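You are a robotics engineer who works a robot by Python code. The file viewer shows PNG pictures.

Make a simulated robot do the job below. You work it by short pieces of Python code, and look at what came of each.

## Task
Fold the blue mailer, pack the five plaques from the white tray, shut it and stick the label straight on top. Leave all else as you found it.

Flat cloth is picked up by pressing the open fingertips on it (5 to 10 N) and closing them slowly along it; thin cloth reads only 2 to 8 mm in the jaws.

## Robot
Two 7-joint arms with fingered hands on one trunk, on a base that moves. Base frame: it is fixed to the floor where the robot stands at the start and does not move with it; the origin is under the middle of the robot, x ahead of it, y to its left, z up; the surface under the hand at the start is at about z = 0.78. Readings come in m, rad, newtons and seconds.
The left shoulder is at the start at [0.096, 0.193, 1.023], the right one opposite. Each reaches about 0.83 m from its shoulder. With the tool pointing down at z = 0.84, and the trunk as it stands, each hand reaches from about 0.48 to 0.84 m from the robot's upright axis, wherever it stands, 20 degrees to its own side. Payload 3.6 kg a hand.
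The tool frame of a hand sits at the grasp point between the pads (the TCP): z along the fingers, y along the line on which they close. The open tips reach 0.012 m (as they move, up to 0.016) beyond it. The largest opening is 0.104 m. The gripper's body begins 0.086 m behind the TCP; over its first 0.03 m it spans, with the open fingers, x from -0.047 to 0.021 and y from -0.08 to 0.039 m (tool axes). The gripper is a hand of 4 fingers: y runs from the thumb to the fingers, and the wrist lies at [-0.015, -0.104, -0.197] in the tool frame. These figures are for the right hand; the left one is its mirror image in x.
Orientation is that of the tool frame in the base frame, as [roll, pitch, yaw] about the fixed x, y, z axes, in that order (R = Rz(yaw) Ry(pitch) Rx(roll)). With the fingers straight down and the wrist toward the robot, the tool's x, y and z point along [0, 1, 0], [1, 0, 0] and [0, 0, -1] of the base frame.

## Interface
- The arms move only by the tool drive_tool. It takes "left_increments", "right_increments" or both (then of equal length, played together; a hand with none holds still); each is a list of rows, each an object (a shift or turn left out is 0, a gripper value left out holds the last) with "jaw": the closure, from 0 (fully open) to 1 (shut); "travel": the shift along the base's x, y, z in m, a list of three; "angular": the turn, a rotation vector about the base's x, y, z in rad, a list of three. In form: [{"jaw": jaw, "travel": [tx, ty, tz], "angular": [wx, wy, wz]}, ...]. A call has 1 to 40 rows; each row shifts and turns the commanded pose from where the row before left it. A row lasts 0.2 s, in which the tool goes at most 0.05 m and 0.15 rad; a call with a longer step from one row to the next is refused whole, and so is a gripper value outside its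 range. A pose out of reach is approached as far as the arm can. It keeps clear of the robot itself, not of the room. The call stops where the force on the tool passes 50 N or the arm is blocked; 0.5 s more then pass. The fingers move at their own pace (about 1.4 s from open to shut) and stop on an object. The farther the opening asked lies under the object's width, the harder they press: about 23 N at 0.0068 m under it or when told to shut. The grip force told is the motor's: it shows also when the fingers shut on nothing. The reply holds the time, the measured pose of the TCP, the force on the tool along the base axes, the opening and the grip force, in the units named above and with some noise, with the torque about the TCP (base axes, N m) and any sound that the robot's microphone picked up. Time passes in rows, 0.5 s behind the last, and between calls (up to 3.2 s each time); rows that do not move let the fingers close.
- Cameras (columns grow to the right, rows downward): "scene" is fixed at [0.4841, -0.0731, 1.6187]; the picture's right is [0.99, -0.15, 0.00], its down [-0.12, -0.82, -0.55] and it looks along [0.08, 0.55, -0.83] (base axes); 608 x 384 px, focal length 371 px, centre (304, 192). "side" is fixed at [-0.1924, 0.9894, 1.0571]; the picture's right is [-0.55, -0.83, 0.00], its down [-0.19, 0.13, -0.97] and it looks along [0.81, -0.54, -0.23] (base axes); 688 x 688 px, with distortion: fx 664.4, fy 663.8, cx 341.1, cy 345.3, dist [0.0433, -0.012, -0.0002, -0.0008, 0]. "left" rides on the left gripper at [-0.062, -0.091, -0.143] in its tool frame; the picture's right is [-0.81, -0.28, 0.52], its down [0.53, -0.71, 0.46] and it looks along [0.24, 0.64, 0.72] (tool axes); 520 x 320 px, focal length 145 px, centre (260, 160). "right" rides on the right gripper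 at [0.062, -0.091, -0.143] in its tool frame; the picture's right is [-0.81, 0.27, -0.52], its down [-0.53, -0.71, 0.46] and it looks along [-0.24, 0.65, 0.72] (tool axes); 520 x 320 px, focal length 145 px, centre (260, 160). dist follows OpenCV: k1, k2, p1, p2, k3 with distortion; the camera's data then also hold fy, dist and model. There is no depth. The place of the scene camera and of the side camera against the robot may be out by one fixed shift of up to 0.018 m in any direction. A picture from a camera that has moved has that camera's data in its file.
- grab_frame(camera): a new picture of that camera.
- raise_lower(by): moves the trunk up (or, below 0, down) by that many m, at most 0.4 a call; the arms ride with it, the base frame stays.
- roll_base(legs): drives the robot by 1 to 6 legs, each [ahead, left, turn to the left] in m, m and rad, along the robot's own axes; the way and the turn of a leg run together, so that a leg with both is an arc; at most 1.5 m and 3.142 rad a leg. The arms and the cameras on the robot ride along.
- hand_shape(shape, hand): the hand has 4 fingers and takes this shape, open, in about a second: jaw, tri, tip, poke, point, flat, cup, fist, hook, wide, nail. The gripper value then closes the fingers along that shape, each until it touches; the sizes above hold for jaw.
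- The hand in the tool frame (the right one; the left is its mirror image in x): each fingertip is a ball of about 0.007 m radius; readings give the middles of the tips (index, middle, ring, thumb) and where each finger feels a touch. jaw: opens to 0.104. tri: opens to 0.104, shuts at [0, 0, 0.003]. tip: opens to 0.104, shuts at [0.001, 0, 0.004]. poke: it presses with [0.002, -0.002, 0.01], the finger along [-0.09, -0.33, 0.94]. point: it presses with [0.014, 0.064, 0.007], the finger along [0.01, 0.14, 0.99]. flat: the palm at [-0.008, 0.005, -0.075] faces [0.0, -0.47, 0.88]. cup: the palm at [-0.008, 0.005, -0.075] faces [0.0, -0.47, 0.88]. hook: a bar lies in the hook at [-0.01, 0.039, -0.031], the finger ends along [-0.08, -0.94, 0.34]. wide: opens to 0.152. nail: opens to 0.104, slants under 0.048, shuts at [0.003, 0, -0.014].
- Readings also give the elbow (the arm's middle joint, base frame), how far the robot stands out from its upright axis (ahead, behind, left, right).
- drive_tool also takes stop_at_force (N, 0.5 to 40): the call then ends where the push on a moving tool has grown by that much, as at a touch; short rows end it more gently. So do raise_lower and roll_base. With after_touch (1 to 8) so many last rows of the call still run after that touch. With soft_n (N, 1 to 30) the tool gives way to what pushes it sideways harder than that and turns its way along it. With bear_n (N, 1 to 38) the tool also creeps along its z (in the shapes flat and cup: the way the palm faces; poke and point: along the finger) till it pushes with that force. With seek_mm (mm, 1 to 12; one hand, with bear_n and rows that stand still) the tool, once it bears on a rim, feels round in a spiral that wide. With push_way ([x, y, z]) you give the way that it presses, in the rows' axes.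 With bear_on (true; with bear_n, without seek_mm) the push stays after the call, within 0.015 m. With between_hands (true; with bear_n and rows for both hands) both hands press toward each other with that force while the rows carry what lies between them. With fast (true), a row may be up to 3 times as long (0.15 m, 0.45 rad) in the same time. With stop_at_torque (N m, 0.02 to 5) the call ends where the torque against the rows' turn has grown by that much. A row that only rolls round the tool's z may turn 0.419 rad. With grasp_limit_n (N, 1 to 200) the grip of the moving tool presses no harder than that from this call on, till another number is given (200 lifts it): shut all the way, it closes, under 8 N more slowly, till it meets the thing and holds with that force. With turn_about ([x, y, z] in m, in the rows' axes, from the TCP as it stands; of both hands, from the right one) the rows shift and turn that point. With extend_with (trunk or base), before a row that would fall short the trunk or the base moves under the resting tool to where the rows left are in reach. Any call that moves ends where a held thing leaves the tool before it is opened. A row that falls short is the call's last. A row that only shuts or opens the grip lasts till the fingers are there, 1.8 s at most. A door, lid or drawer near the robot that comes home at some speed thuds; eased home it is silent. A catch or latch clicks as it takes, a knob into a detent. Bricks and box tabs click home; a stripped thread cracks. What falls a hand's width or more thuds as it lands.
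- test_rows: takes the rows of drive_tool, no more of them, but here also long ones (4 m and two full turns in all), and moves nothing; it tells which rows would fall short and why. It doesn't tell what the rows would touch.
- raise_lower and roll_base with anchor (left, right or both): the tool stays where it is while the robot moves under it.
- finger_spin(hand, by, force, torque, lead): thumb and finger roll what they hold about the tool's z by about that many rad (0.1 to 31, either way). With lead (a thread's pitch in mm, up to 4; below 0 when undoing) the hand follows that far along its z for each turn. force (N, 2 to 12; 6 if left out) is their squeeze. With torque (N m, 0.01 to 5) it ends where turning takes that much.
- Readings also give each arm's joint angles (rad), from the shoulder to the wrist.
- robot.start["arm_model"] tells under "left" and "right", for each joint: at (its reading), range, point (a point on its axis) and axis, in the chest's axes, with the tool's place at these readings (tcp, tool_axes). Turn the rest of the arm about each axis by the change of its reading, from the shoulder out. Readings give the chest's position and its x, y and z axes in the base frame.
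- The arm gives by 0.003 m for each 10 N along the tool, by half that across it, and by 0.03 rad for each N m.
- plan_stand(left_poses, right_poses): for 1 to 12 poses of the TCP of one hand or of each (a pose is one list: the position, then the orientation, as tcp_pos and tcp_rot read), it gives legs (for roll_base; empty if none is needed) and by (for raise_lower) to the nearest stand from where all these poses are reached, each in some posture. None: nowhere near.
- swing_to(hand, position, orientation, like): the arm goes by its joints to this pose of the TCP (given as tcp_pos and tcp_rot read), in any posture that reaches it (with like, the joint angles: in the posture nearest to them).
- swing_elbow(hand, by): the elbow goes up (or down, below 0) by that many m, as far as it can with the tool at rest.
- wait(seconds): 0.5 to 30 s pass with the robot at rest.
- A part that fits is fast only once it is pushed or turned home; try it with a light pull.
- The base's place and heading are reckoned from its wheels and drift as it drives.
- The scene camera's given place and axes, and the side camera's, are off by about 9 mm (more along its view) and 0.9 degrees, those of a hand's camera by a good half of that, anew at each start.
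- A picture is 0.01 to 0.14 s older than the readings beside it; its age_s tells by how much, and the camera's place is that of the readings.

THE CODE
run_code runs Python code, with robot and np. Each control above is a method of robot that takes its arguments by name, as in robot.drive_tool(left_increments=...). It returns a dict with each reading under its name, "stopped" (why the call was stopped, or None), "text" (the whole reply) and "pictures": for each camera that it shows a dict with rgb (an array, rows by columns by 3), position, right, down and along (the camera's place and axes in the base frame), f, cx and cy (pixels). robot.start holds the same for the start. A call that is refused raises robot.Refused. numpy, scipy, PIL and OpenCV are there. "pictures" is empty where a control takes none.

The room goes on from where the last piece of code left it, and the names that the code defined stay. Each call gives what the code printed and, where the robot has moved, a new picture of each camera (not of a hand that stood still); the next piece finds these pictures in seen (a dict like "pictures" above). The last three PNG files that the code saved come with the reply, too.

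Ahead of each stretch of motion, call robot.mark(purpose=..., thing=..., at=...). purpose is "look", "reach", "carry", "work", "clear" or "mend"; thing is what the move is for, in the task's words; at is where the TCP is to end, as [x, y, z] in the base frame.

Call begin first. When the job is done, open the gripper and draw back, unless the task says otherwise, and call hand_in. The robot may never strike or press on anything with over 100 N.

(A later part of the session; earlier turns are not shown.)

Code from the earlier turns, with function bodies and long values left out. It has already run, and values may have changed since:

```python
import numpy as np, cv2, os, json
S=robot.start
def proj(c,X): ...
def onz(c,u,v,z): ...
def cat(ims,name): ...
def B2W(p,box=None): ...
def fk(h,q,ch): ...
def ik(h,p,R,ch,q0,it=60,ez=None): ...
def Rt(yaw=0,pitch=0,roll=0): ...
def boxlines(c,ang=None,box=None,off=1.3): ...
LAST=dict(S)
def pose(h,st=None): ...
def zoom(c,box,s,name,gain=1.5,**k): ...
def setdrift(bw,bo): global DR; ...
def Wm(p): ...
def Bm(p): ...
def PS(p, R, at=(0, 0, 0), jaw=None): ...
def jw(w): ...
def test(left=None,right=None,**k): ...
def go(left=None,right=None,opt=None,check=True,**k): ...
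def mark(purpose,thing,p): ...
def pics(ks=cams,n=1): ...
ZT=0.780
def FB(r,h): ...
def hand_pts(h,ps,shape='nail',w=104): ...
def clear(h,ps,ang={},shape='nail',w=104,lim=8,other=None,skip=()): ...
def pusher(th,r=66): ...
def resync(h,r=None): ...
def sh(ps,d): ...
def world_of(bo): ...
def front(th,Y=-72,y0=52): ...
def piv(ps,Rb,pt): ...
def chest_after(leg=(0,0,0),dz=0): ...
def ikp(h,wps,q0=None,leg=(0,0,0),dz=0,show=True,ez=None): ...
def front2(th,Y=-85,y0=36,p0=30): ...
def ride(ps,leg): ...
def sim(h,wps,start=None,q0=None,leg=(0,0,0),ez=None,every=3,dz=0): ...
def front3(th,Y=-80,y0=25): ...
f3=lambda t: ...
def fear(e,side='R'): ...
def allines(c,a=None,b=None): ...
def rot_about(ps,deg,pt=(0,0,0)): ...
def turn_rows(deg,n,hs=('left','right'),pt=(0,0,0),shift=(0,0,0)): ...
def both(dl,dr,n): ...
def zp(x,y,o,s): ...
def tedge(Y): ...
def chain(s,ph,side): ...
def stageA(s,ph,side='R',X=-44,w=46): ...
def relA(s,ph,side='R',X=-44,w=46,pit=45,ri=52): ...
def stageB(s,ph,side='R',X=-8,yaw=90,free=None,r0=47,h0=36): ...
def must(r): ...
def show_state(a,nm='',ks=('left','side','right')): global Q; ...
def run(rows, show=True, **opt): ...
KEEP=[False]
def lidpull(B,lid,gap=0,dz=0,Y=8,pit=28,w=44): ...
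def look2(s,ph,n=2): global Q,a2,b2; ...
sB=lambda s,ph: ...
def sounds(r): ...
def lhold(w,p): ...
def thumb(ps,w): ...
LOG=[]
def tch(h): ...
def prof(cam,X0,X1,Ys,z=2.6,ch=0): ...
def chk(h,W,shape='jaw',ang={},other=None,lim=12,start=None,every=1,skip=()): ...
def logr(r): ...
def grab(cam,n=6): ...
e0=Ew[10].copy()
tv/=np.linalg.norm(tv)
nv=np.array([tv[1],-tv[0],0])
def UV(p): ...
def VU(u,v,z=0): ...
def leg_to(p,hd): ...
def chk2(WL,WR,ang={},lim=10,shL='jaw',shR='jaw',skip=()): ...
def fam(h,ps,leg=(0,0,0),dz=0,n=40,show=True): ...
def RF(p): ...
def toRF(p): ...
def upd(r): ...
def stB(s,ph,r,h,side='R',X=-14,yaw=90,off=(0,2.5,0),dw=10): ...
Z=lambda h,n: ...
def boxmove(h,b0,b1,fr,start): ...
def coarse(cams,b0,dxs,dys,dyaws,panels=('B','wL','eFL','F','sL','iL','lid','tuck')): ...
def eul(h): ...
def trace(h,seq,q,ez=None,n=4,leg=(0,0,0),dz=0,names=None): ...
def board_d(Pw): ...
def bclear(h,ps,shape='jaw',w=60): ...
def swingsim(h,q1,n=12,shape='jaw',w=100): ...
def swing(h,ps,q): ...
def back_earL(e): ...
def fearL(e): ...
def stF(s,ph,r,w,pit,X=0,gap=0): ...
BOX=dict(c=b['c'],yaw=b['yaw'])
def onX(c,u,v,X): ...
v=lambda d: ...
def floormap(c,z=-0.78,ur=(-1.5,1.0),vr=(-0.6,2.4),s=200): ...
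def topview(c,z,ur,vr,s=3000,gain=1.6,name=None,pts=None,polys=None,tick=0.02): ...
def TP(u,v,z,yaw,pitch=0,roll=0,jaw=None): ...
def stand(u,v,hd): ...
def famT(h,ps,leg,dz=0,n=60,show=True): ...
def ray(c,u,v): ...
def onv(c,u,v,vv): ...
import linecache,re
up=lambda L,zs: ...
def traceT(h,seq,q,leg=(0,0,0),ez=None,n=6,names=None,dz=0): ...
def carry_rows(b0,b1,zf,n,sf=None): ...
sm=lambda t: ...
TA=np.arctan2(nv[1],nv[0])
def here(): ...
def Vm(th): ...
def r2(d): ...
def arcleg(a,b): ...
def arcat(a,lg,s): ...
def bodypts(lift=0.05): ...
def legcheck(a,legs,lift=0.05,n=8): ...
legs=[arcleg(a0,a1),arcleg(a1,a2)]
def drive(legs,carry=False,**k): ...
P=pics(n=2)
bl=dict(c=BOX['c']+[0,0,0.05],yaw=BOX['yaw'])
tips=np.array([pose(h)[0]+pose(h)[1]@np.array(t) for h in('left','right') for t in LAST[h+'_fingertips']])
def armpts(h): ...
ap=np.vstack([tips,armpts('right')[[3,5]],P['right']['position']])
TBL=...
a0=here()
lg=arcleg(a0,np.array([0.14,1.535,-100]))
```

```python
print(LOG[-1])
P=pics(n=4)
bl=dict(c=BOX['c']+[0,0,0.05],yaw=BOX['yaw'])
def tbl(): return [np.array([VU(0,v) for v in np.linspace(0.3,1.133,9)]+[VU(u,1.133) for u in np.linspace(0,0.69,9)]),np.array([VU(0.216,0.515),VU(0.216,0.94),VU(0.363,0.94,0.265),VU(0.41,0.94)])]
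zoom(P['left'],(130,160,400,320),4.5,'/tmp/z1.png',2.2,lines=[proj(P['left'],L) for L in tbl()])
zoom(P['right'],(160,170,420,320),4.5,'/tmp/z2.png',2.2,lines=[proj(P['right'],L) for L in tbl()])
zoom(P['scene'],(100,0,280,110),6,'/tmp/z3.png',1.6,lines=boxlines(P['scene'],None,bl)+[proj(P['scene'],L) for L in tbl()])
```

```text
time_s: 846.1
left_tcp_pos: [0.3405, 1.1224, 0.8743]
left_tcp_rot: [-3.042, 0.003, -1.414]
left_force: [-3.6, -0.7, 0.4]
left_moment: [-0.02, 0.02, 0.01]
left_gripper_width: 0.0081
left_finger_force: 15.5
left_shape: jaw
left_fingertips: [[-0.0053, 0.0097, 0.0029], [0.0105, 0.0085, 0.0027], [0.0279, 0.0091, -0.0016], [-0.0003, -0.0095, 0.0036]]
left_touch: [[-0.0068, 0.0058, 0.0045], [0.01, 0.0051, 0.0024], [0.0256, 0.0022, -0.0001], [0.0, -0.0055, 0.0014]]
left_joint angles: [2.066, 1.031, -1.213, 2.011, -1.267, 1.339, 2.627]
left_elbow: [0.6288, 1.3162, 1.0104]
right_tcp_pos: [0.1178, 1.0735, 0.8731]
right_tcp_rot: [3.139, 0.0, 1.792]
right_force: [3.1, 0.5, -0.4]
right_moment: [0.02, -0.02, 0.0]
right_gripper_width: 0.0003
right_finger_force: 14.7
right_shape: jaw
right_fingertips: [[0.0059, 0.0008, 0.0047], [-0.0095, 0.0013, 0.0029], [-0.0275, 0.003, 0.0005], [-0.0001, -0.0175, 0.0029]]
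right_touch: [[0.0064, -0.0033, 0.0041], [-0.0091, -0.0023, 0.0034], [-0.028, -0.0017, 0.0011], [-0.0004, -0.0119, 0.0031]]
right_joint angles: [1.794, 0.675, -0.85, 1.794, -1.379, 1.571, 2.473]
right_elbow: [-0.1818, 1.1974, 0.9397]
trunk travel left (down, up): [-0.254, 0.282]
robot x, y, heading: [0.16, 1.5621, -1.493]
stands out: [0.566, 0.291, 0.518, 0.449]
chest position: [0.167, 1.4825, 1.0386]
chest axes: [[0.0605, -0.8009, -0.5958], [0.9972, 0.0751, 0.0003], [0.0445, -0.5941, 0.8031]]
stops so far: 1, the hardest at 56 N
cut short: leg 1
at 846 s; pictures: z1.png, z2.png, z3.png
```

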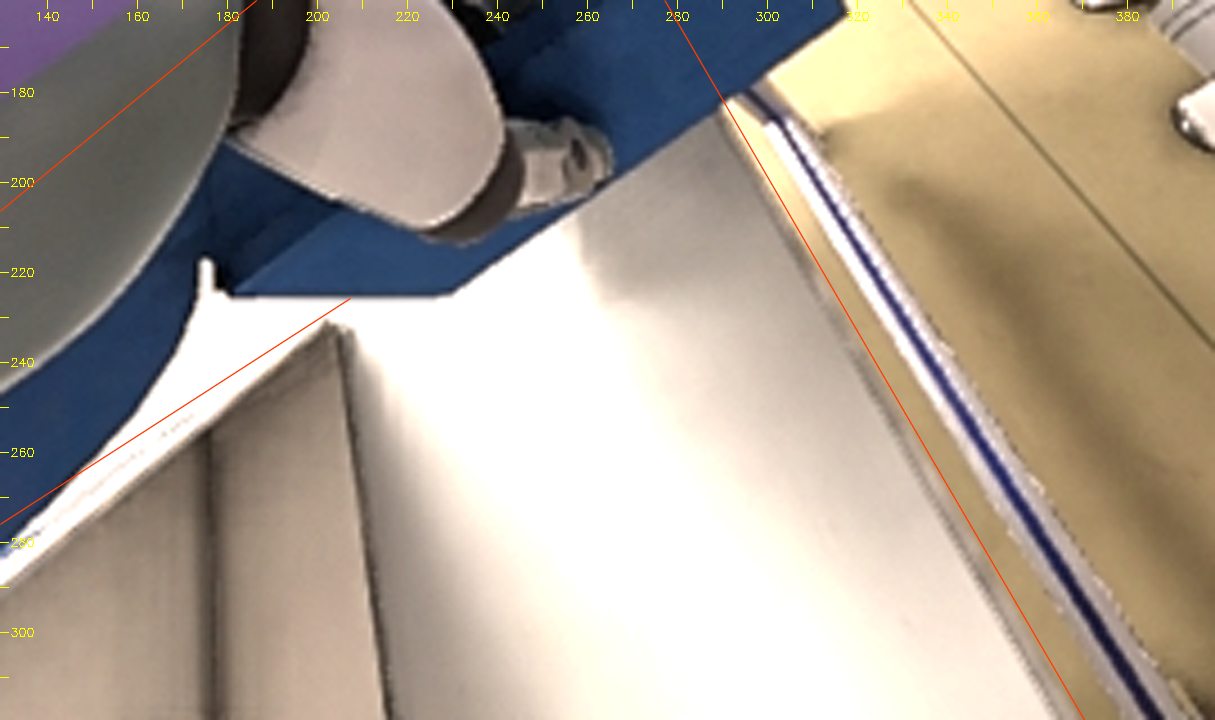

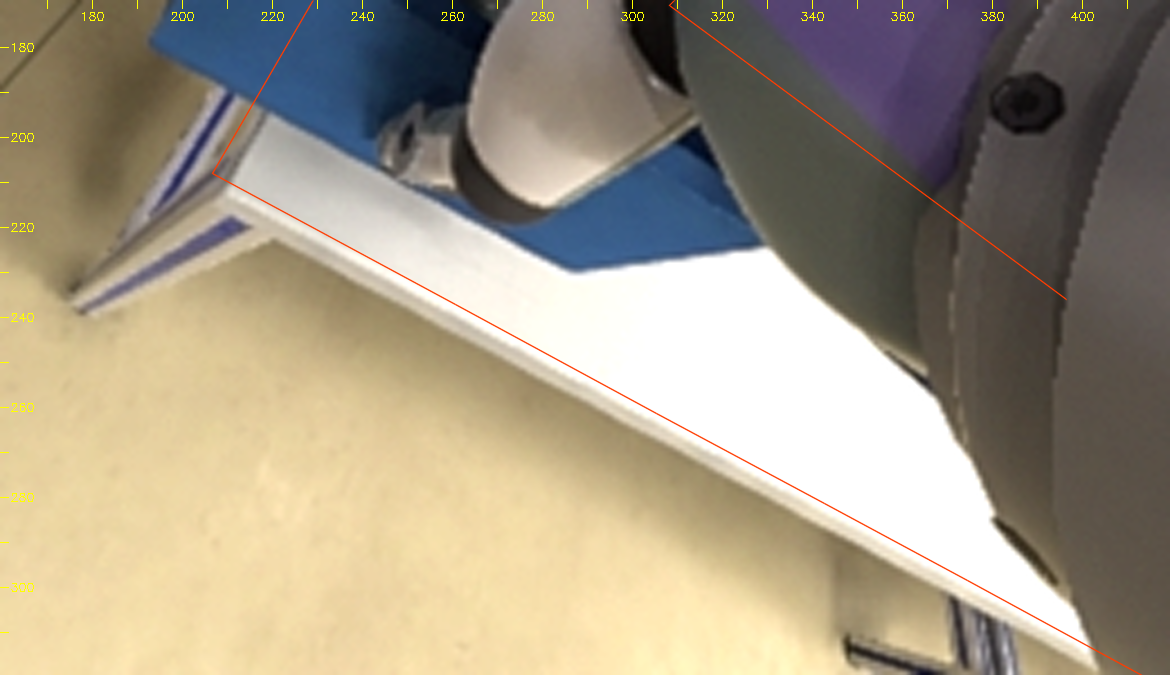

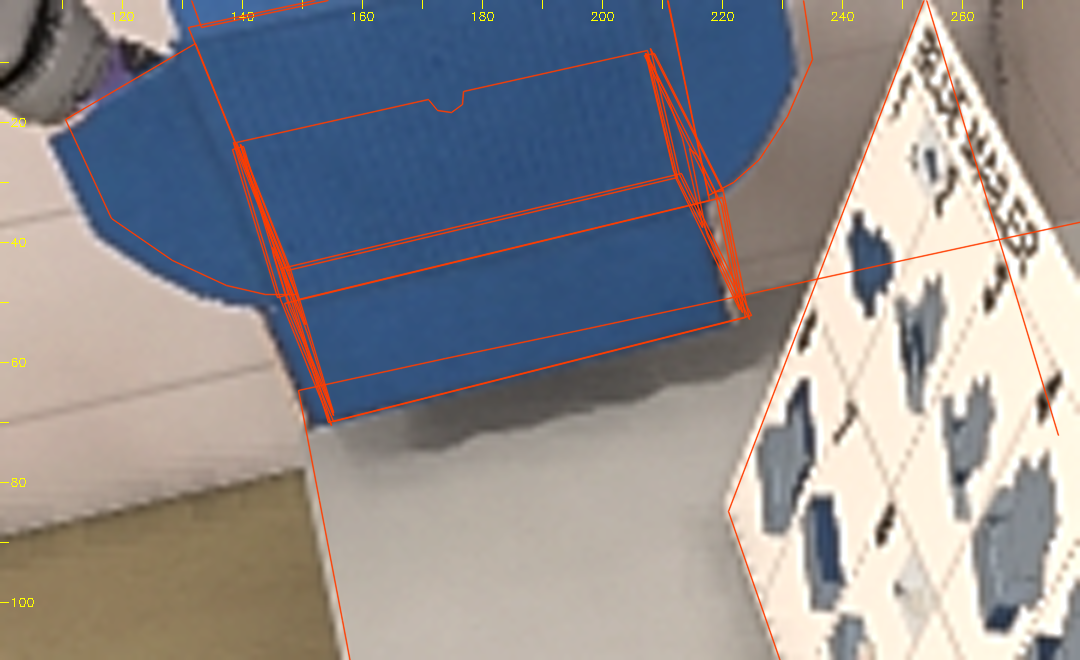

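```python
L_,R_=P['left'],P['right']
print('L edge',[UV(onz(L_,u,v,ZT)).round(3)[:2] for u,v in[(287.5,185),(325,252),(362,319)]])
print('L foot',[UV(onz(L_,u,v,ZT+0.002)).round(3)[:2] for u,v in[(204.5,232),(216,319)]])
print('R edges',[UV(onz(R_,u,v,ZT)).round(3)[:2] for u,v in[(211,210),(219,195),(300,259),(400,312.5)]])
print('scene box corners',[(UV(onz(P['scene'],u,v,ZT+0.05))-UV(B2W(np.array([0.0773,y,ZT+0.05])))).round(4)[:2] for u,v,y in[(151,71.3,-0.12),(222,53.3,0.12)]])
print('scene foot',UV(onz(P['scene'],221,85,ZT)).round(3), 'box',UV(BOX['c']).round(3),np.degrees(BOX['yaw']-TA))
```

```text
L edge [array([0.233, 1.126]), array([0.336, 1.126]), array([0.4  , 1.126])]
L foot [array([0.225, 0.932]), array([0.353, 0.931])]
R edges [array([0.   , 1.126]), array([0.027, 1.126]), array([-0.001,  0.938]), array([-0.  ,  0.62])]
scene box corners [array([-0.0107,  0.0019]), array([-0.0103,  0.0017])]
scene foot [ 0.216  0.939 -0.   ] box [ 0.137  1.104 -0.78 ] -86.73041265949792
at 846 s; pictures: none, as the robot has not moved
```

```python
def shiftworld(du,dv):
    global e0,DR
    d=du*nv+dv*tv;e0=e0+d;DR=(DR[0],DR[1]+d)
shiftworld(0.008,-0.006)
print(here().round(3),UV(BOX['c']).round(3))
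b1=dict(c=VU(0.10,1.045)*[1,1,0],yaw=TA-np.pi/2)
rows,PP=carry_rows(BOX,b1,lambda t:-0.046*sm((t-0.2)/0.8),11,lambda s:sm(s/0.85))
t=robot.test_rows(**rows)['text'];print([l for l in t.split('\n') if 'fingertips' not in l]);assert 'every row is in reach' in t
mark('carry','blue mailer',PP['left']-[0,0,0.004])
r=must(run(rows));BOX.update(b1)
r=run(both([0,0,-7],[0,0,-7],4),stop_at_force=3)
tch('left');tch('right');print(LAST['left_joint angles'],LAST['right_joint angles'])
```

```text
[  0.151   1.581 -96.73 ] [ 0.129  1.11  -0.78 ]
['every row is in reach']
t 849.3 stopped: None
   left [72.3 83.  48.7] F [0.4 1.3 0.1] w 0.0071 ff 15.0 touch [0, 1, 3] 
   right [  51.6 -143.9   47.5] F [-0.5 -1.5 -0.5] w 0.0002 ff 14.5 touch [0, 1, 2, 3] 
  >> ["stopped in row 4 (left hand): the force on the tool changed by as much as was asked; the commanded pose now lies on the row's line, as far along as the tool got"]
t 850.9 stopped: stopped in row 4 (left hand): the force on the tool changed by as much as was asked; the commanded pose now lies on the row's line, as far along as the tool got
   left [  1.6 114.3  44.1] F [ 1.7 -0.6  0.4] w 0.0071 ff 14.9 touch [0, 1, 3] 
   right [  -5.1 -113.5   42. ] F [ 0.4  0.4 -0.3] w 0.0005 ff 15.1 touch [0, 1, 2, 3] 
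left tips [array([ -5.3, 106.1,  39.9]), array([ 11.4, 105.7,  41.9]), array([ 27.5, 103.6,  43.7]), array([  2. , 125.9,  42.1])] touch [array([ -5.8, 110.1,  39.1]), array([ 12.2, 110.3,  41.2]), None, array([  1.5, 119.2,  42.4])]
right tips [array([ -12.2, -110.6,   38.2]), array([   5.9, -112.1,   38.7]), array([  22.7, -111.5,   41.3]), array([  -5.5, -131. ,   39.1])] touch [array([ -12.6, -116.8,   38.3]), array([   5.6, -115.8,   39.7]), array([  22.5, -116.8,   41.3]), array([  -6.5, -125.5,   40.1])]
[1.998, 0.819, -1.26, 1.684, -1.342, 1.33, 2.416] [1.761, 0.63, -0.888, 1.531, -1.457, 1.531, 2.269]
at 851 s; pictures: scene, right, left, side
```

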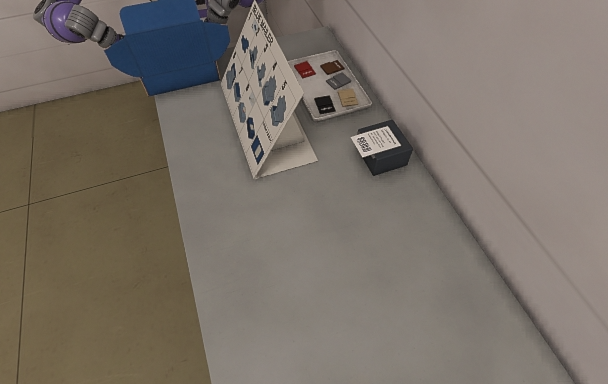

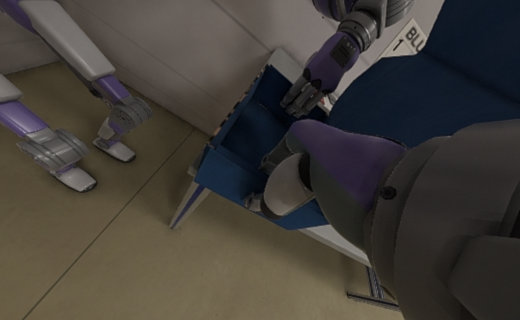

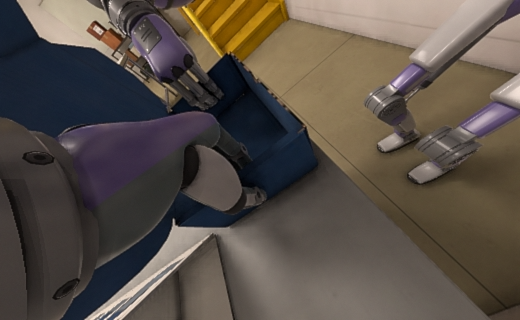

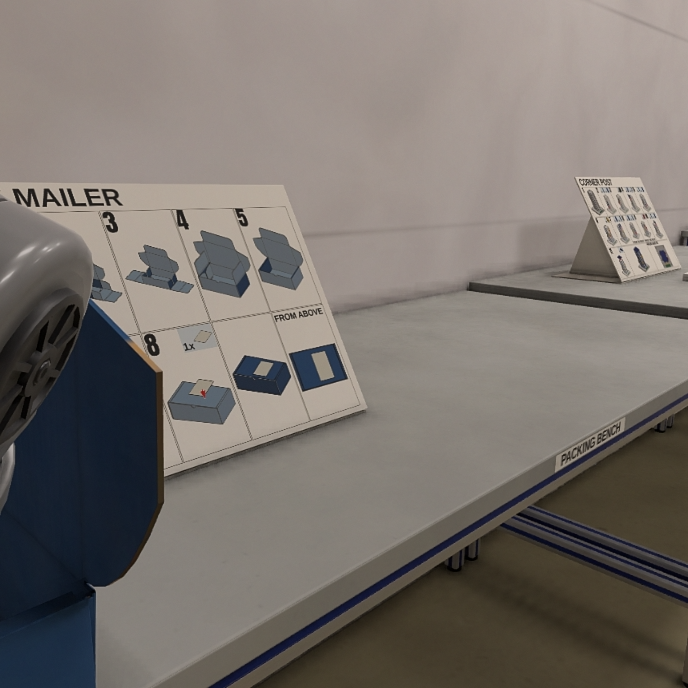

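```python
BOX['c']=Wm([0,-3,0])*[1,1,0];KEEP[0]=False
resync('left');resync('right')
pl,pr=pose('left'),pose('right')
WL=[(*pl,jw(36)),sh((*pl,None),[0,0,50]),PS([-30,150,135],Rt(-90,0),jaw=jw(50)),PS([-110,230,150],Rt(-88,0),jaw=jw(66))]
WR=[(*pr,jw(36)),sh((*pr,None),[0,-2,50]),PS([-25,-150,135],Rt(88,0),jaw=jw(36)),PS([-70,-290,150],Rt(80,0),jaw=jw(36))]
chk2(WL,WR,lim=6);print(test(WL,WR))
qL=sim('left',WL,every=30);qR=sim('right',WR,every=30)
def swingsim2(h,qa,q1,n=12,shape='jaw',w=66,leg=(0,0,0)):
    ch=chest_after(leg);p0=fk(h,qa,ch)[0];p1=fk(h,q1,ch)[0]
    for t in np.linspace(0,1,n+1):
        p,R,pts,_=fk(h,qa+(q1-qa)*t,ch);s=np.clip((p-p0)@(p1-p0)/max(np.sum((p1-p0)**2),1e-9),0,1)
        Pn,Rr,N=hand_pts(h,(p,R),shape,w);uu=UV(B2W(Pn/1000+[0,0,ZT]))
        print('%.2f'%t,UV(p).round(2),'off %.2f'%np.linalg.norm(p-p0-s*(p1-p0)),'elb',UV(pts[3]).round(2),'wr',UV(pts[5]).round(2),'umax %.2f'%(uu[:,0]+Rr/1000).max(),clear(h,(p,R),{},shape,w,lim=40),bclear(h,(p,R),shape,w))
tL=TP(0.44,1.14,0.14,-165);qL1,e,_=ik('left',tL[0],tL[1],chest_after(),[qL[0],qL[1],qL[2],qL[3],qL[4]+np.pi,-qL[5],qL[6]-np.pi]);print(qL1.round(2),e);swingsim2('left',qL,qL1)
tR=PS([-70,-290,150],Rt(80,0));qR1,e,_=ik('right',tR[0],tR[1],chest_after(),[qR[0],qR[1],qR[2],qR[3],qR[4]+np.pi,-qR[5],qR[6]-np.pi]);print(qR1.round(2),e);swingsim2('right',qR,qR1,w=36)
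```

```text
0 L [  1. 117.  44.] ['th-eFL 2', 'f-eFL -3', 'th-eBL 1', 'f-eBL -2', 'th-sL -4', 'f-sL -0', 'th-tL 0', 'th-iL 2', 'f-iL -6'] R [  -5. -111.   42.] ['th-eFR -8', 'f-eFR 5', 'th-eBR 3', 'f-eBR 4', 'th-sR -9', 'th-tR -2', 'th-iR -5', 'f-iR 1']
1 L [  1. 117.  44.] ['th-eFL 6', 'f-eFL 1', 'th-eBL 4', 'f-eBL 2', 'th-sL -1', 'f-sL 4', 'th-tL 3', 'th-iL 5', 'f-iL -2'] R [  -5. -111.   42.] ['th-eFR -3', 'th-eBR 4', 'th-sR -6', 'th-tR 1', 'th-iR -0', 'f-iR 5']
2 L [  1. 117.  44.] ['f-eFL 6', 'th-sL 3', 'th-tL 6', 'f-iL 3'] R [  -5. -111.   42.] ['th-eFR 2', 'th-sR -1', 'th-tR 5', 'th-iR 5']
3 L [  2. 117.  44.] [] R [  -5. -111.   42.] ['th-sR 5']
12 rows: ['every row is in reach']
True
   0 [  1. 117.  44.] q [ 2.    0.82 -1.26  1.68 -1.34  1.33  2.42] err 0.0 dq 0.00 elb [-163.  415.  206.] d 0.443
  11 [-110.  230.  150.] q [ 2.06  1.37 -1.05  2.1  -1.01  1.38  2.51] err 0.0 dq 0.08 elb [-294.  523.  248.] d 0.349
   0 [  -5. -111.   42.] q [ 1.76  0.63 -0.89  1.53 -1.46  1.53  2.26] err 0.0 dq 0.01 elb [-238. -342.  148.] d 0.474
  12 [ -70. -290.  150.] q [ 1.84  1.03 -0.68  1.53 -1.21  1.79  2.21] err 0.0 dq 0.04 elb [-323. -424.  204.] d 0.473
[ 1.99  1.63 -1.06  1.95  2.17 -1.39 -0.83] 2.214341632082277e-08
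0.00 [0.33 1.16 0.15] off 0.00 elb [0.62 1.34 0.25] wr [0.43 1.14 0.35] umax 0.48 [] flange-board 161
0.08 [0.28 1.15 0.19] off 0.07 elb [0.62 1.35 0.25] wr [0.44 1.14 0.35] umax 0.49 [] flange-board 164
0.17 [0.25 1.14 0.25] off 0.13 elb [0.63 1.35 0.25] wr [0.45 1.14 0.35] umax 0.50 [] flange-board 166
0.25 [0.24 1.11 0.31] off 0.19 elb [0.63 1.36 0.25] wr [0.46 1.14 0.34] umax 0.51 [] flange-board 165
0.33 [0.26 1.06 0.36] off 0.24 elb [0.63 1.36 0.25] wr [0.47 1.14 0.34] umax 0.51 [] th-board 151
0.42 [0.3  1.01 0.38] off 0.27 elb [0.63 1.37 0.25] wr [0.48 1.14 0.34] umax 0.52 [] th-board 118
0.50 [0.35 0.97 0.37] off 0.29 elb [0.63 1.38 0.25] wr [0.49 1.14 0.34] umax 0.53 [] th-board 71
0.58 [0.4  0.94 0.33] off 0.28 elb [0.64 1.38 0.25] wr [0.5  1.14 0.34] umax 0.54 [] th-board 53
0.67 [0.43 0.94 0.28] off 0.24 elb [0.64 1.39 0.25] wr [0.51 1.14 0.34] umax 0.55 [] f-board 53
0.75 [0.45 0.97 0.22] off 0.19 elb [0.64 1.39 0.26] wr [0.52 1.15 0.34] umax 0.56 [] f-board 46
0.83 [0.46 1.01 0.17] off 0.13 elb [0.64 1.4  0.26] wr [0.53 1.15 0.34] umax 0.57 [] f-board 53
0.92 [0.45 1.07 0.15] off 0.07 elb [0.64 1.41 0.26] wr [0.54 1.15 0.34] umax 0.58 [] f-board 88
1.00 [0.44 1.14 0.14] off 0.00 elb [0.64 1.41 0.26] wr [0.54 1.15 0.34] umax 0.59 [] f-board 147
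[ 1.84  1.03 -0.68  1.53  1.93 -1.79 -0.93] 3.809338983247149e-09
0.00 [-0.19  1.12  0.15] off 0.00 elb [-0.33  1.37  0.2 ] wr [-0.3   1.12  0.35] umax -0.14 [] f-board 429
0.08 [-0.13  1.08  0.2 ] off 0.09 elb [-0.33  1.37  0.2 ] wr [-0.3   1.12  0.35] umax -0.10 [] f-board 399
0.17 [-0.1   1.04  0.28] off 0.17 elb [-0.33  1.37  0.2 ] wr [-0.3   1.12  0.35] umax -0.07 [] f-board 403
0.25 [-0.1   1.01  0.36] off 0.25 elb [-0.33  1.37  0.2 ] wr [-0.3   1.12  0.35] umax -0.07 [] f-board 450
0.33 [-0.14  0.98  0.42] off 0.30 elb [-0.33  1.37  0.2 ] wr [-0.3   1.12  0.35] umax -0.11 [] th-board 521
0.42 [-0.19  0.95  0.44] off 0.34 elb [-0.33  1.37  0.2 ] wr [-0.3   1.12  0.35] umax -0.17 [] cam-board 538
0.50 [-0.25  0.92  0.43] off 0.35 elb [-0.33  1.37  0.2 ] wr [-0.3   1.12  0.35] umax -0.20 [] cam-board 540
0.58 [-0.29  0.9   0.38] off 0.33 elb [-0.33  1.37  0.2 ] wr [-0.3   1.12  0.35] umax -0.21 [] cam-board 540
0.67 [-0.3   0.9   0.31] off 0.29 elb [-0.33  1.37  0.2 ] wr [-0.3   1.12  0.35] umax -0.21 [] cam-board 537
0.75 [-0.28  0.92  0.24] off 0.23 elb [-0.33  1.37  0.2 ] wr [-0.3   1.12  0.35] umax -0.21 [] f-board 535
0.83 [-0.25  0.97  0.18] off 0.16 elb [-0.33  1.37  0.2 ] wr [-0.3   1.12  0.35] umax -0.20 [] f-board 473
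0.92 [-0.21  1.04  0.16] off 0.08 elb [-0.33  1.37  0.2 ] wr [-0.3   1.12  0.35] umax -0.16 [] f-board 431
1.00 [-0.19  1.11  0.15] off 0.00 elb [-0.33  1.37  0.2 ] wr [-0.3   1.12  0.35] umax -0.14 [] f-board 429
at 851 s; pictures: scene, side
```

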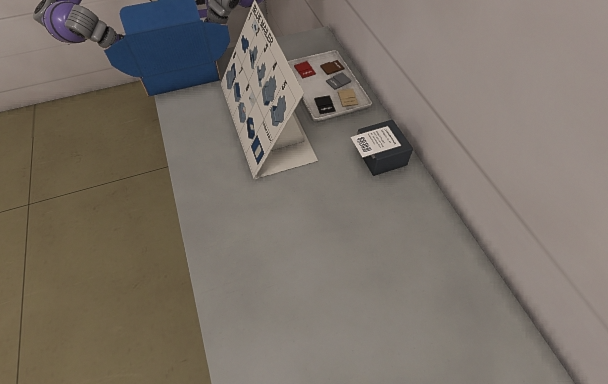

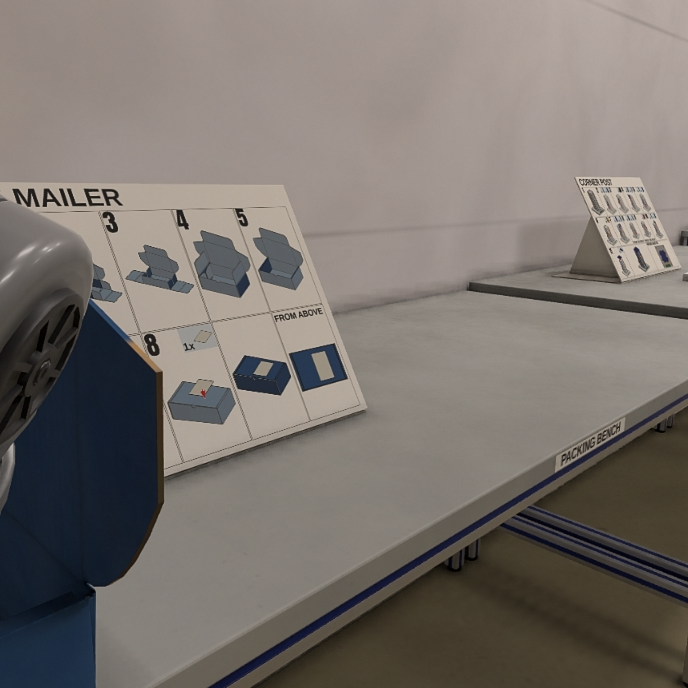

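```python
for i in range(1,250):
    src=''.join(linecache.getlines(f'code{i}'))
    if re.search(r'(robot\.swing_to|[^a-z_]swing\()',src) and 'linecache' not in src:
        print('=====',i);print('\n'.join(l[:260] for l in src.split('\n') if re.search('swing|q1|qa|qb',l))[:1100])
prev={}
for l in LOG:
    if 'left_joint angles' in l:
        t=l.split('time_s: ')[1].split('\n')[0]
        for h in('left','right'):
            q=np.array(eval(l.split(h+'_joint angles: ')[1].split('\n')[0]))
            if h in prev and np.sign(q[5])!=np.sign(prev[h][1][5]):print(h,prev[h][0],t,prev[h][1],q,[x for x in l.split('\n') if x.split(':')[0] not in S and 'touch' not in x and 'joints allow' not in x and 'mean force' not in x and 'still' not in x])
            prev[h]=(t,q)
```

```text
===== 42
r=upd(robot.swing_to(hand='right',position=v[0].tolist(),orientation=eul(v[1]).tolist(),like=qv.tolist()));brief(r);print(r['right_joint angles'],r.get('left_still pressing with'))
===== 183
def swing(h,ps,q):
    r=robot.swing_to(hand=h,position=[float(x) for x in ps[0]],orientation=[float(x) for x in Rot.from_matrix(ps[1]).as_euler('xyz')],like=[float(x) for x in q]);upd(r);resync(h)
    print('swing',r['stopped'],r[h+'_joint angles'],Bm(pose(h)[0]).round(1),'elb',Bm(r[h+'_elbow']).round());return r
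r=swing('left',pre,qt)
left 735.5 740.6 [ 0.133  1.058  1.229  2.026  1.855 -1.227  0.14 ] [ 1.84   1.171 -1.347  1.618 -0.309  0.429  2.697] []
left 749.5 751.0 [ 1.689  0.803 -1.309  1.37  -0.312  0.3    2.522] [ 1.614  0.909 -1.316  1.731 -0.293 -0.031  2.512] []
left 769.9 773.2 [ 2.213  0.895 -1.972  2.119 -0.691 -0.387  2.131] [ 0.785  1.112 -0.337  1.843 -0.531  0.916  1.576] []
at 851 s; pictures: none, as the robot has not moved
```

```python
P=pics(n=3);R_=P['right']
WLN=lambda u:np.array([VU(u,v,-0.78) for v in np.linspace(0.6,2.2,17)])
zoom(R_,(0,0,300,200),4,'/tmp/z1.png',2.4,lines=[proj(R_,WLN(0.70)),proj(R_,WLN(0.75))]+[proj(R_,L) for L in tbl()])
zoom(P['side'],(0,200,300,688),2,'/tmp/z2.png',1.8,lines=boxlines(P['side']))
zoom(P['scene'],(90,0,270,120),6,'/tmp/z3.png',1.6,lines=boxlines(P['scene']))
```

```text
at 851 s; pictures: z1.png, z2.png, z3.png
```

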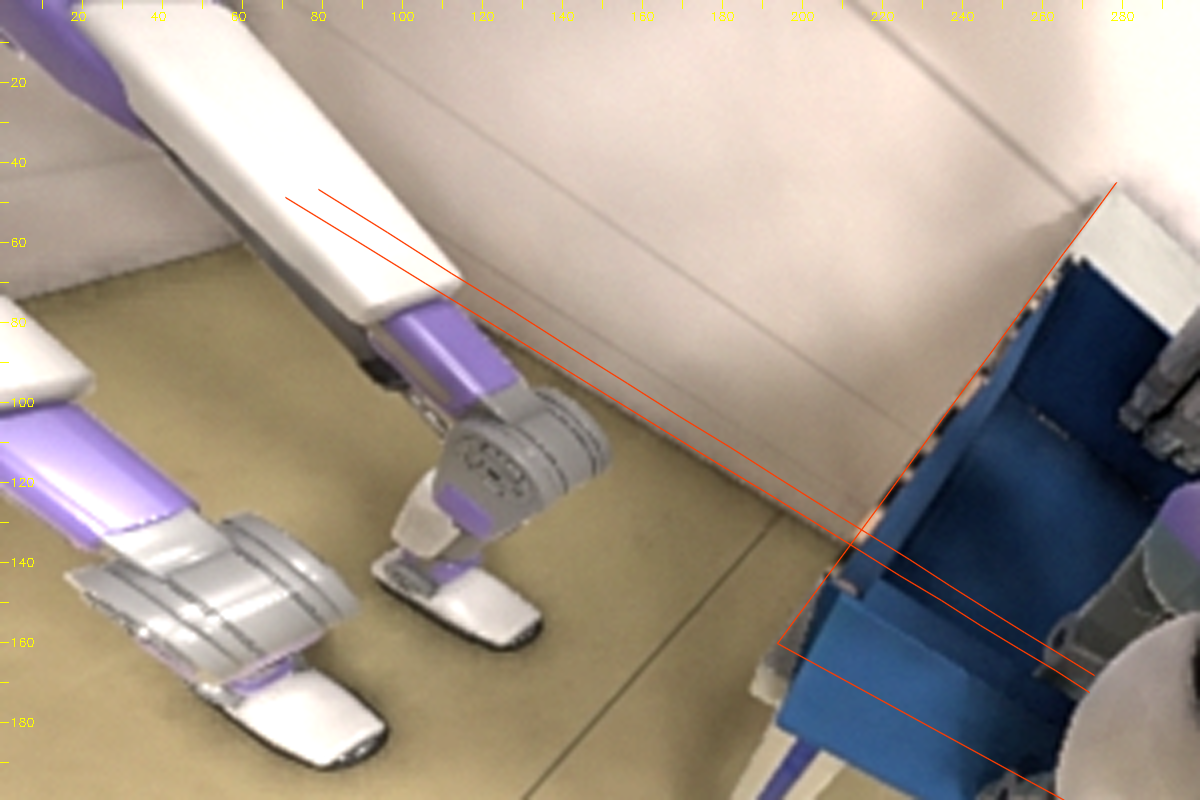

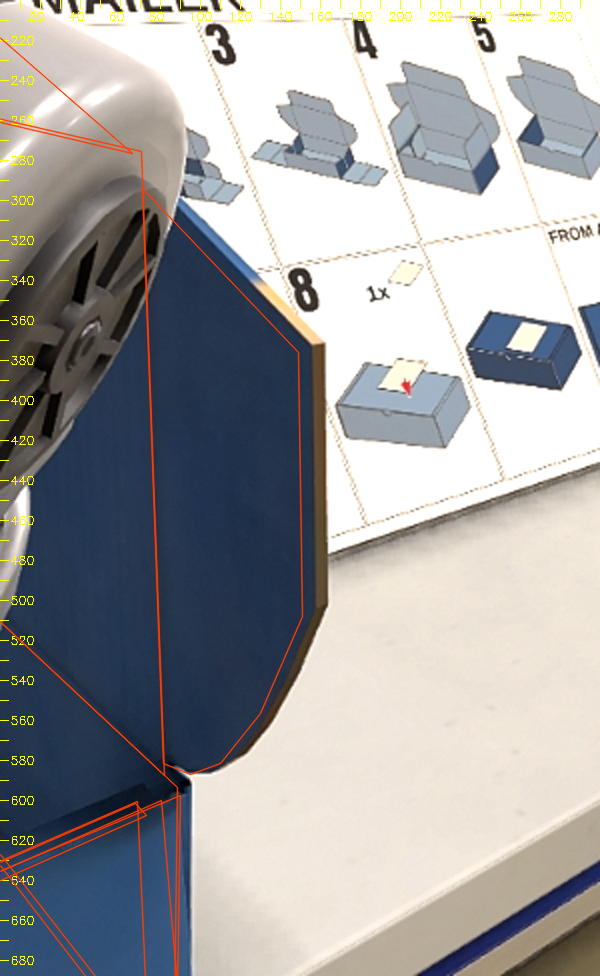

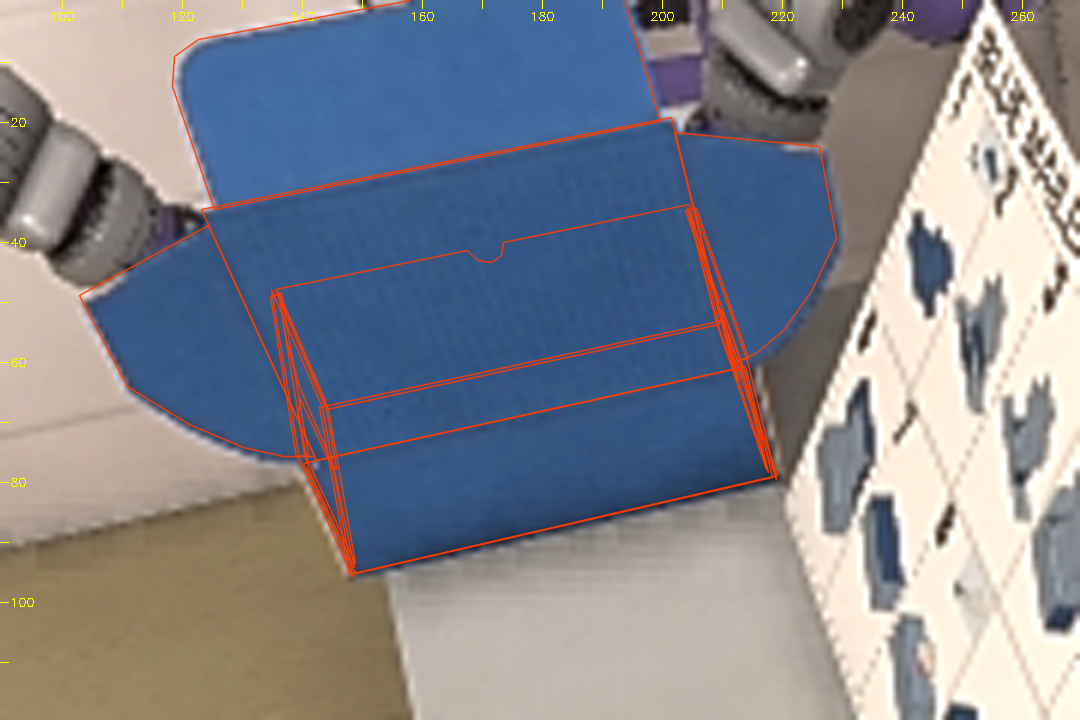

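```python
sA=np.array([0.09,1.43,-100]);lgA=stand(*sA)
hl=PS([-40,150,135],Rt(-92,0),jaw=jw(50));hr=PS([-35,-175,130],Rt(86,0),jaw=jw(36))
qL=sim('left',WL[:2]+[hl],every=30);qR=sim('right',WR[:2]+[hr],every=30)
for s in(0.33,0.66,1):
    lg=np.array(lgA)*s
    qL,e,pl_=ik('left',hl[0],hl[1],chest_after(lg),qL);qR,e2,pr_=ik('right',hr[0],hr[1],chest_after(lg),qR)
    print(s,qL.round(2),round(e,4),UV(pl_[3]).round(2),'%.3f'%np.linalg.norm(pl_[5]-pl_[1]),qR.round(2),round(e2,4),UV(pr_[3]).round(2),'%.3f'%np.linalg.norm(pr_[5]-pr_[1]))
print('regrip right');traceT('right',[hr,PS([-6,-117,43],Rt(88,0))],qR,lgA)
s1=TP(0.42,1.07,0.16,-185)
qs=traceT('left',[hl,s1],qL,lgA)
for tL in (TP(0.52,0.92,0.12,-165),TP(0.53,0.90,0.13,-135)):
    q1,e,_=ik('left',tL[0],tL[1],chest_after(lgA),[qs[0],qs[1],qs[2],qs[3],qs[4]+np.pi,-qs[5],qs[6]-np.pi]);print(q1.round(2),e);swingsim2('left',qs,q1,leg=lgA)
```

```text
0 [  1. 117.  44.] q [ 2.    0.82 -1.26  1.68 -1.34  1.33  2.42] err 0.0 dq 0.00 elb [-163.  415.  206.] d 0.443
   7 [-40. 150. 135.] q [ 2.08  1.01 -1.13  1.86 -1.16  1.38  2.53] err 0.0 dq 0.10 elb [-199.  460.  235.] d 0.405
   0 [  -5. -111.   42.] q [ 1.76  0.63 -0.89  1.53 -1.46  1.53  2.26] err 0.0 dq 0.01 elb [-238. -342.  148.] d 0.474
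   8 [ -35. -175.  130.] q [ 1.87  0.78 -0.78  1.59 -1.31  1.69  2.33] err 0.0 dq 0.07 elb [-261. -379.  188.] d 0.463
0.33 [ 2.05  1.19 -1.09  2.08 -1.11  1.34  2.58] 0.0 [0.57 1.23 0.24] 0.356 [ 1.81  0.84 -0.76  1.83 -1.27  1.63  2.48] 0.0 [-0.32  1.28  0.18] 0.414
0.66 [ 2.03  1.4  -1.05  2.26 -1.03  1.3   2.58] 0.0 [0.57 1.23 0.25] 0.309 [ 1.78  0.89 -0.74  2.04 -1.24  1.58  2.61] 0.0 [-0.35  1.25  0.18] 0.365
1 [ 2.02  1.64 -1.02  2.43 -0.92  1.26  2.52] 0.0 [0.57 1.24 0.26] 0.265 [ 1.76  0.92 -0.72  2.24 -1.23  1.52  2.76] 0.0 [-0.38  1.22  0.18] 0.315
regrip right
0        [-0.08  1.08  0.13] [ 1.76  0.92 -0.72  2.24 -1.23  1.52  2.76] err 0 elb [-0.38  1.22  0.18] umax -0.18 d 0.315 dmin 0.315 board 297
1        [-0.02  1.05  0.04] [ 1.63  0.74 -0.91  2.18 -1.52  1.41  2.72] err 0 elb [-0.34  1.19  0.13] umax -0.12 d 0.330 dmin 0.315 board 199
0        [0.25 1.09 0.13] [ 2.02  1.64 -1.02  2.43 -0.92  1.26  2.52] err 0 elb [0.57 1.24 0.26] umax 0.57 d 0.265 dmin 0.265 board 89
1        [0.42 1.07 0.16] [ 2.03  1.89 -1.08  1.97 -0.75  1.67  1.9 ] err 0 elb [0.58 1.32 0.27] umax 0.58 d 0.380 dmin 0.280 board 80
[ 1.98  1.53 -1.08  1.25  2.12 -1.68 -1.31] 2.0337236884896094e-07
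0.00 [0.42 1.07 0.16] off 0.00 elb [0.58 1.32 0.27] wr [0.52 1.05 0.36] umax 0.57 [] palm-board 82
0.08 [0.37 1.01 0.21] off 0.09 elb [0.58 1.31 0.27] wr [0.53 1.04 0.36] umax 0.58 [] f-board 39
0.17 [0.35 0.95 0.27] off 0.18 elb [0.58 1.3  0.27] wr [0.54 1.02 0.36] umax 0.59 [] th-board 8
0.25 [0.37 0.89 0.34] off 0.25 elb [0.58 1.29 0.27] wr [0.55 1.01 0.35] umax 0.60 [] th-board 54
0.33 [0.42 0.83 0.39] off 0.29 elb [0.58 1.28 0.27] wr [0.56 1.   0.35] umax 0.61 [] cam-board 122
0.42 [0.5  0.79 0.4 ] off 0.31 elb [0.58 1.27 0.27] wr [0.57 0.99 0.35] umax 0.62 [] cam-board 131
0.50 [0.57 0.76 0.37] off 0.30 elb [0.57 1.26 0.26] wr [0.58 0.98 0.35] umax 0.62 [] cam-board 145
0.58 [0.62 0.76 0.32] off 0.28 elb [0.57 1.25 0.26] wr [0.59 0.97 0.34] umax 0.65 [] cam-board 157
0.67 [0.64 0.77 0.25] off 0.24 elb [0.57 1.24 0.26] wr [0.6  0.97 0.34] umax 0.67 [] cam-board 163
0.75 [0.64 0.79 0.19] off 0.18 elb [0.57 1.23 0.26] wr [0.6  0.96 0.33] umax 0.66 [] cam-board 168
0.83 [0.6  0.83 0.14] off 0.12 elb [0.57 1.23 0.26] wr [0.61 0.95 0.33] umax 0.66 [] palm-board 160
0.92 [0.56 0.87 0.12] off 0.06 elb [0.57 1.22 0.25] wr [0.62 0.94 0.32] umax 0.66 [] f-board 116
1.00 [0.52 0.92 0.12] off 0.00 elb [0.56 1.21 0.25] wr [0.62 0.93 0.32] umax 0.67 [] f-board 78
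[ 1.93  1.65 -1.06  1.42  2.03 -1.36 -0.83] 2.0320022101573425e-08
0.00 [0.42 1.07 0.16] off 0.00 elb [0.58 1.32 0.27] wr [0.52 1.05 0.36] umax 0.57 [] palm-board 82
0.08 [0.37 1.02 0.2 ] off 0.08 elb [0.58 1.31 0.27] wr [0.53 1.04 0.36] umax 0.58 [] f-board 47
0.17 [0.35 0.97 0.26] off 0.16 elb [0.58 1.3  0.27] wr [0.54 1.03 0.36] umax 0.58 [] th-board 8
0.25 [0.35 0.91 0.32] off 0.22 elb [0.58 1.3  0.27] wr [0.55 1.02 0.35] umax 0.59 [] th-board 30
0.33 [0.39 0.86 0.37] off 0.27 elb [0.58 1.29 0.27] wr [0.55 1.02 0.35] umax 0.60 [] th-board 93
0.42 [0.45 0.82 0.4 ] off 0.29 elb [0.58 1.29 0.27] wr [0.56 1.01 0.35] umax 0.61 [] cam-board 122
0.50 [0.52 0.79 0.39] off 0.28 elb [0.58 1.28 0.27] wr [0.57 1.   0.35] umax 0.62 [] cam-board 129
0.58 [0.57 0.77 0.35] off 0.26 elb [0.58 1.27 0.27] wr [0.58 0.99 0.35] umax 0.62 [] cam-board 138
0.67 [0.61 0.77 0.29] off 0.22 elb [0.57 1.27 0.27] wr [0.59 0.99 0.34] umax 0.64 [] cam-board 145
0.75 [0.62 0.79 0.23] off 0.18 elb [0.57 1.26 0.26] wr [0.59 0.98 0.34] umax 0.64 [] cam-board 149
0.83 [0.6  0.82 0.18] off 0.12 elb [0.57 1.25 0.26] wr [0.6  0.97 0.34] umax 0.65 [] cam-board 154
0.92 [0.57 0.85 0.14] off 0.06 elb [0.57 1.25 0.26] wr [0.61 0.97 0.33] umax 0.65 [] f-board 143
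1.00 [0.53 0.9  0.13] off 0.00 elb [0.57 1.24 0.26] wr [0.61 0.96 0.33] umax 0.66 [] f-board 98
at 851 s; pictures: none, as the robot has not moved
```

```python
hl=PS([-70,170,140],Rt(-90,0),jaw=jw(62));hr=PS([-55,-205,140],Rt(84,0),jaw=jw(36))
WL=[(*pl,jw(36)),sh((*pl,None),[0,-1,50]),PS([-25,135,128],Rt(-91,0),jaw=jw(48)),hl]
WR=[(*pr,jw(36)),sh((*pr,None),[0,-3,52]),PS([-22,-140,128],Rt(87,0),jaw=jw(36)),hr]
mark('clear','blue mailer',hl)
r=run({'left_increments':[dict(jaw=jw(36))],'right_increments':[dict(jaw=jw(38))]})
r=must(go(WL[1:],WR[1:]))
print(LAST['stands out'],UV(LAST['left_elbow']))
mark('reach','red plaque',hl)
r=drive([arcleg(here(),np.array([0.085,1.58,-100]))],anchor='left')
print(LAST['left_joint angles'],LAST['right_joint angles'],UV(LAST['left_elbow']))
```

```text
t 852.5 stopped: None
   left [  1.5 117.4  43.9] F [ 0.4 -0.4  0.3] w 0.0361 ff 0.0 touch [] 
   right [  -5.1 -110.5   42. ] F [-0.   0.5  0.1] w 0.0378 ff 0.1 touch [] 
6 rows: ['every row is in reach']
t 854.3 stopped: None
   left [-68.3 169.9 138.5] F [-0.3  0.9 -0.7] w 0.0607 ff 0.1 touch [] 
   right [ -55.9 -204.2  141.2] F [-0.2  0.1  0.3] w 0.0354 ff 0.0 touch [] 
[0.574, 0.291, 0.536, 0.5] [0.58023138 1.27462104 0.23828239]
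t 856.5 None [   0.09     1.577 -100.225] []
   left [-67.6 169.3 140.4] F [-0.5 -0.1  0.4] w 0.0607 ff 0.1
   right [ -71.7 -299.5  140.1] F [ 1.2 -0.1 -0.2] w 0.0354 ff 0.1
[1.99, 1.382, -1.023, 1.965, -1.019, 1.426, 2.37] [1.848, 0.887, -0.737, 1.642, -1.253, 1.705, 2.34] [0.54151708 1.3118399  0.24168239]
at 856 s; pictures: scene, right, left, side
```

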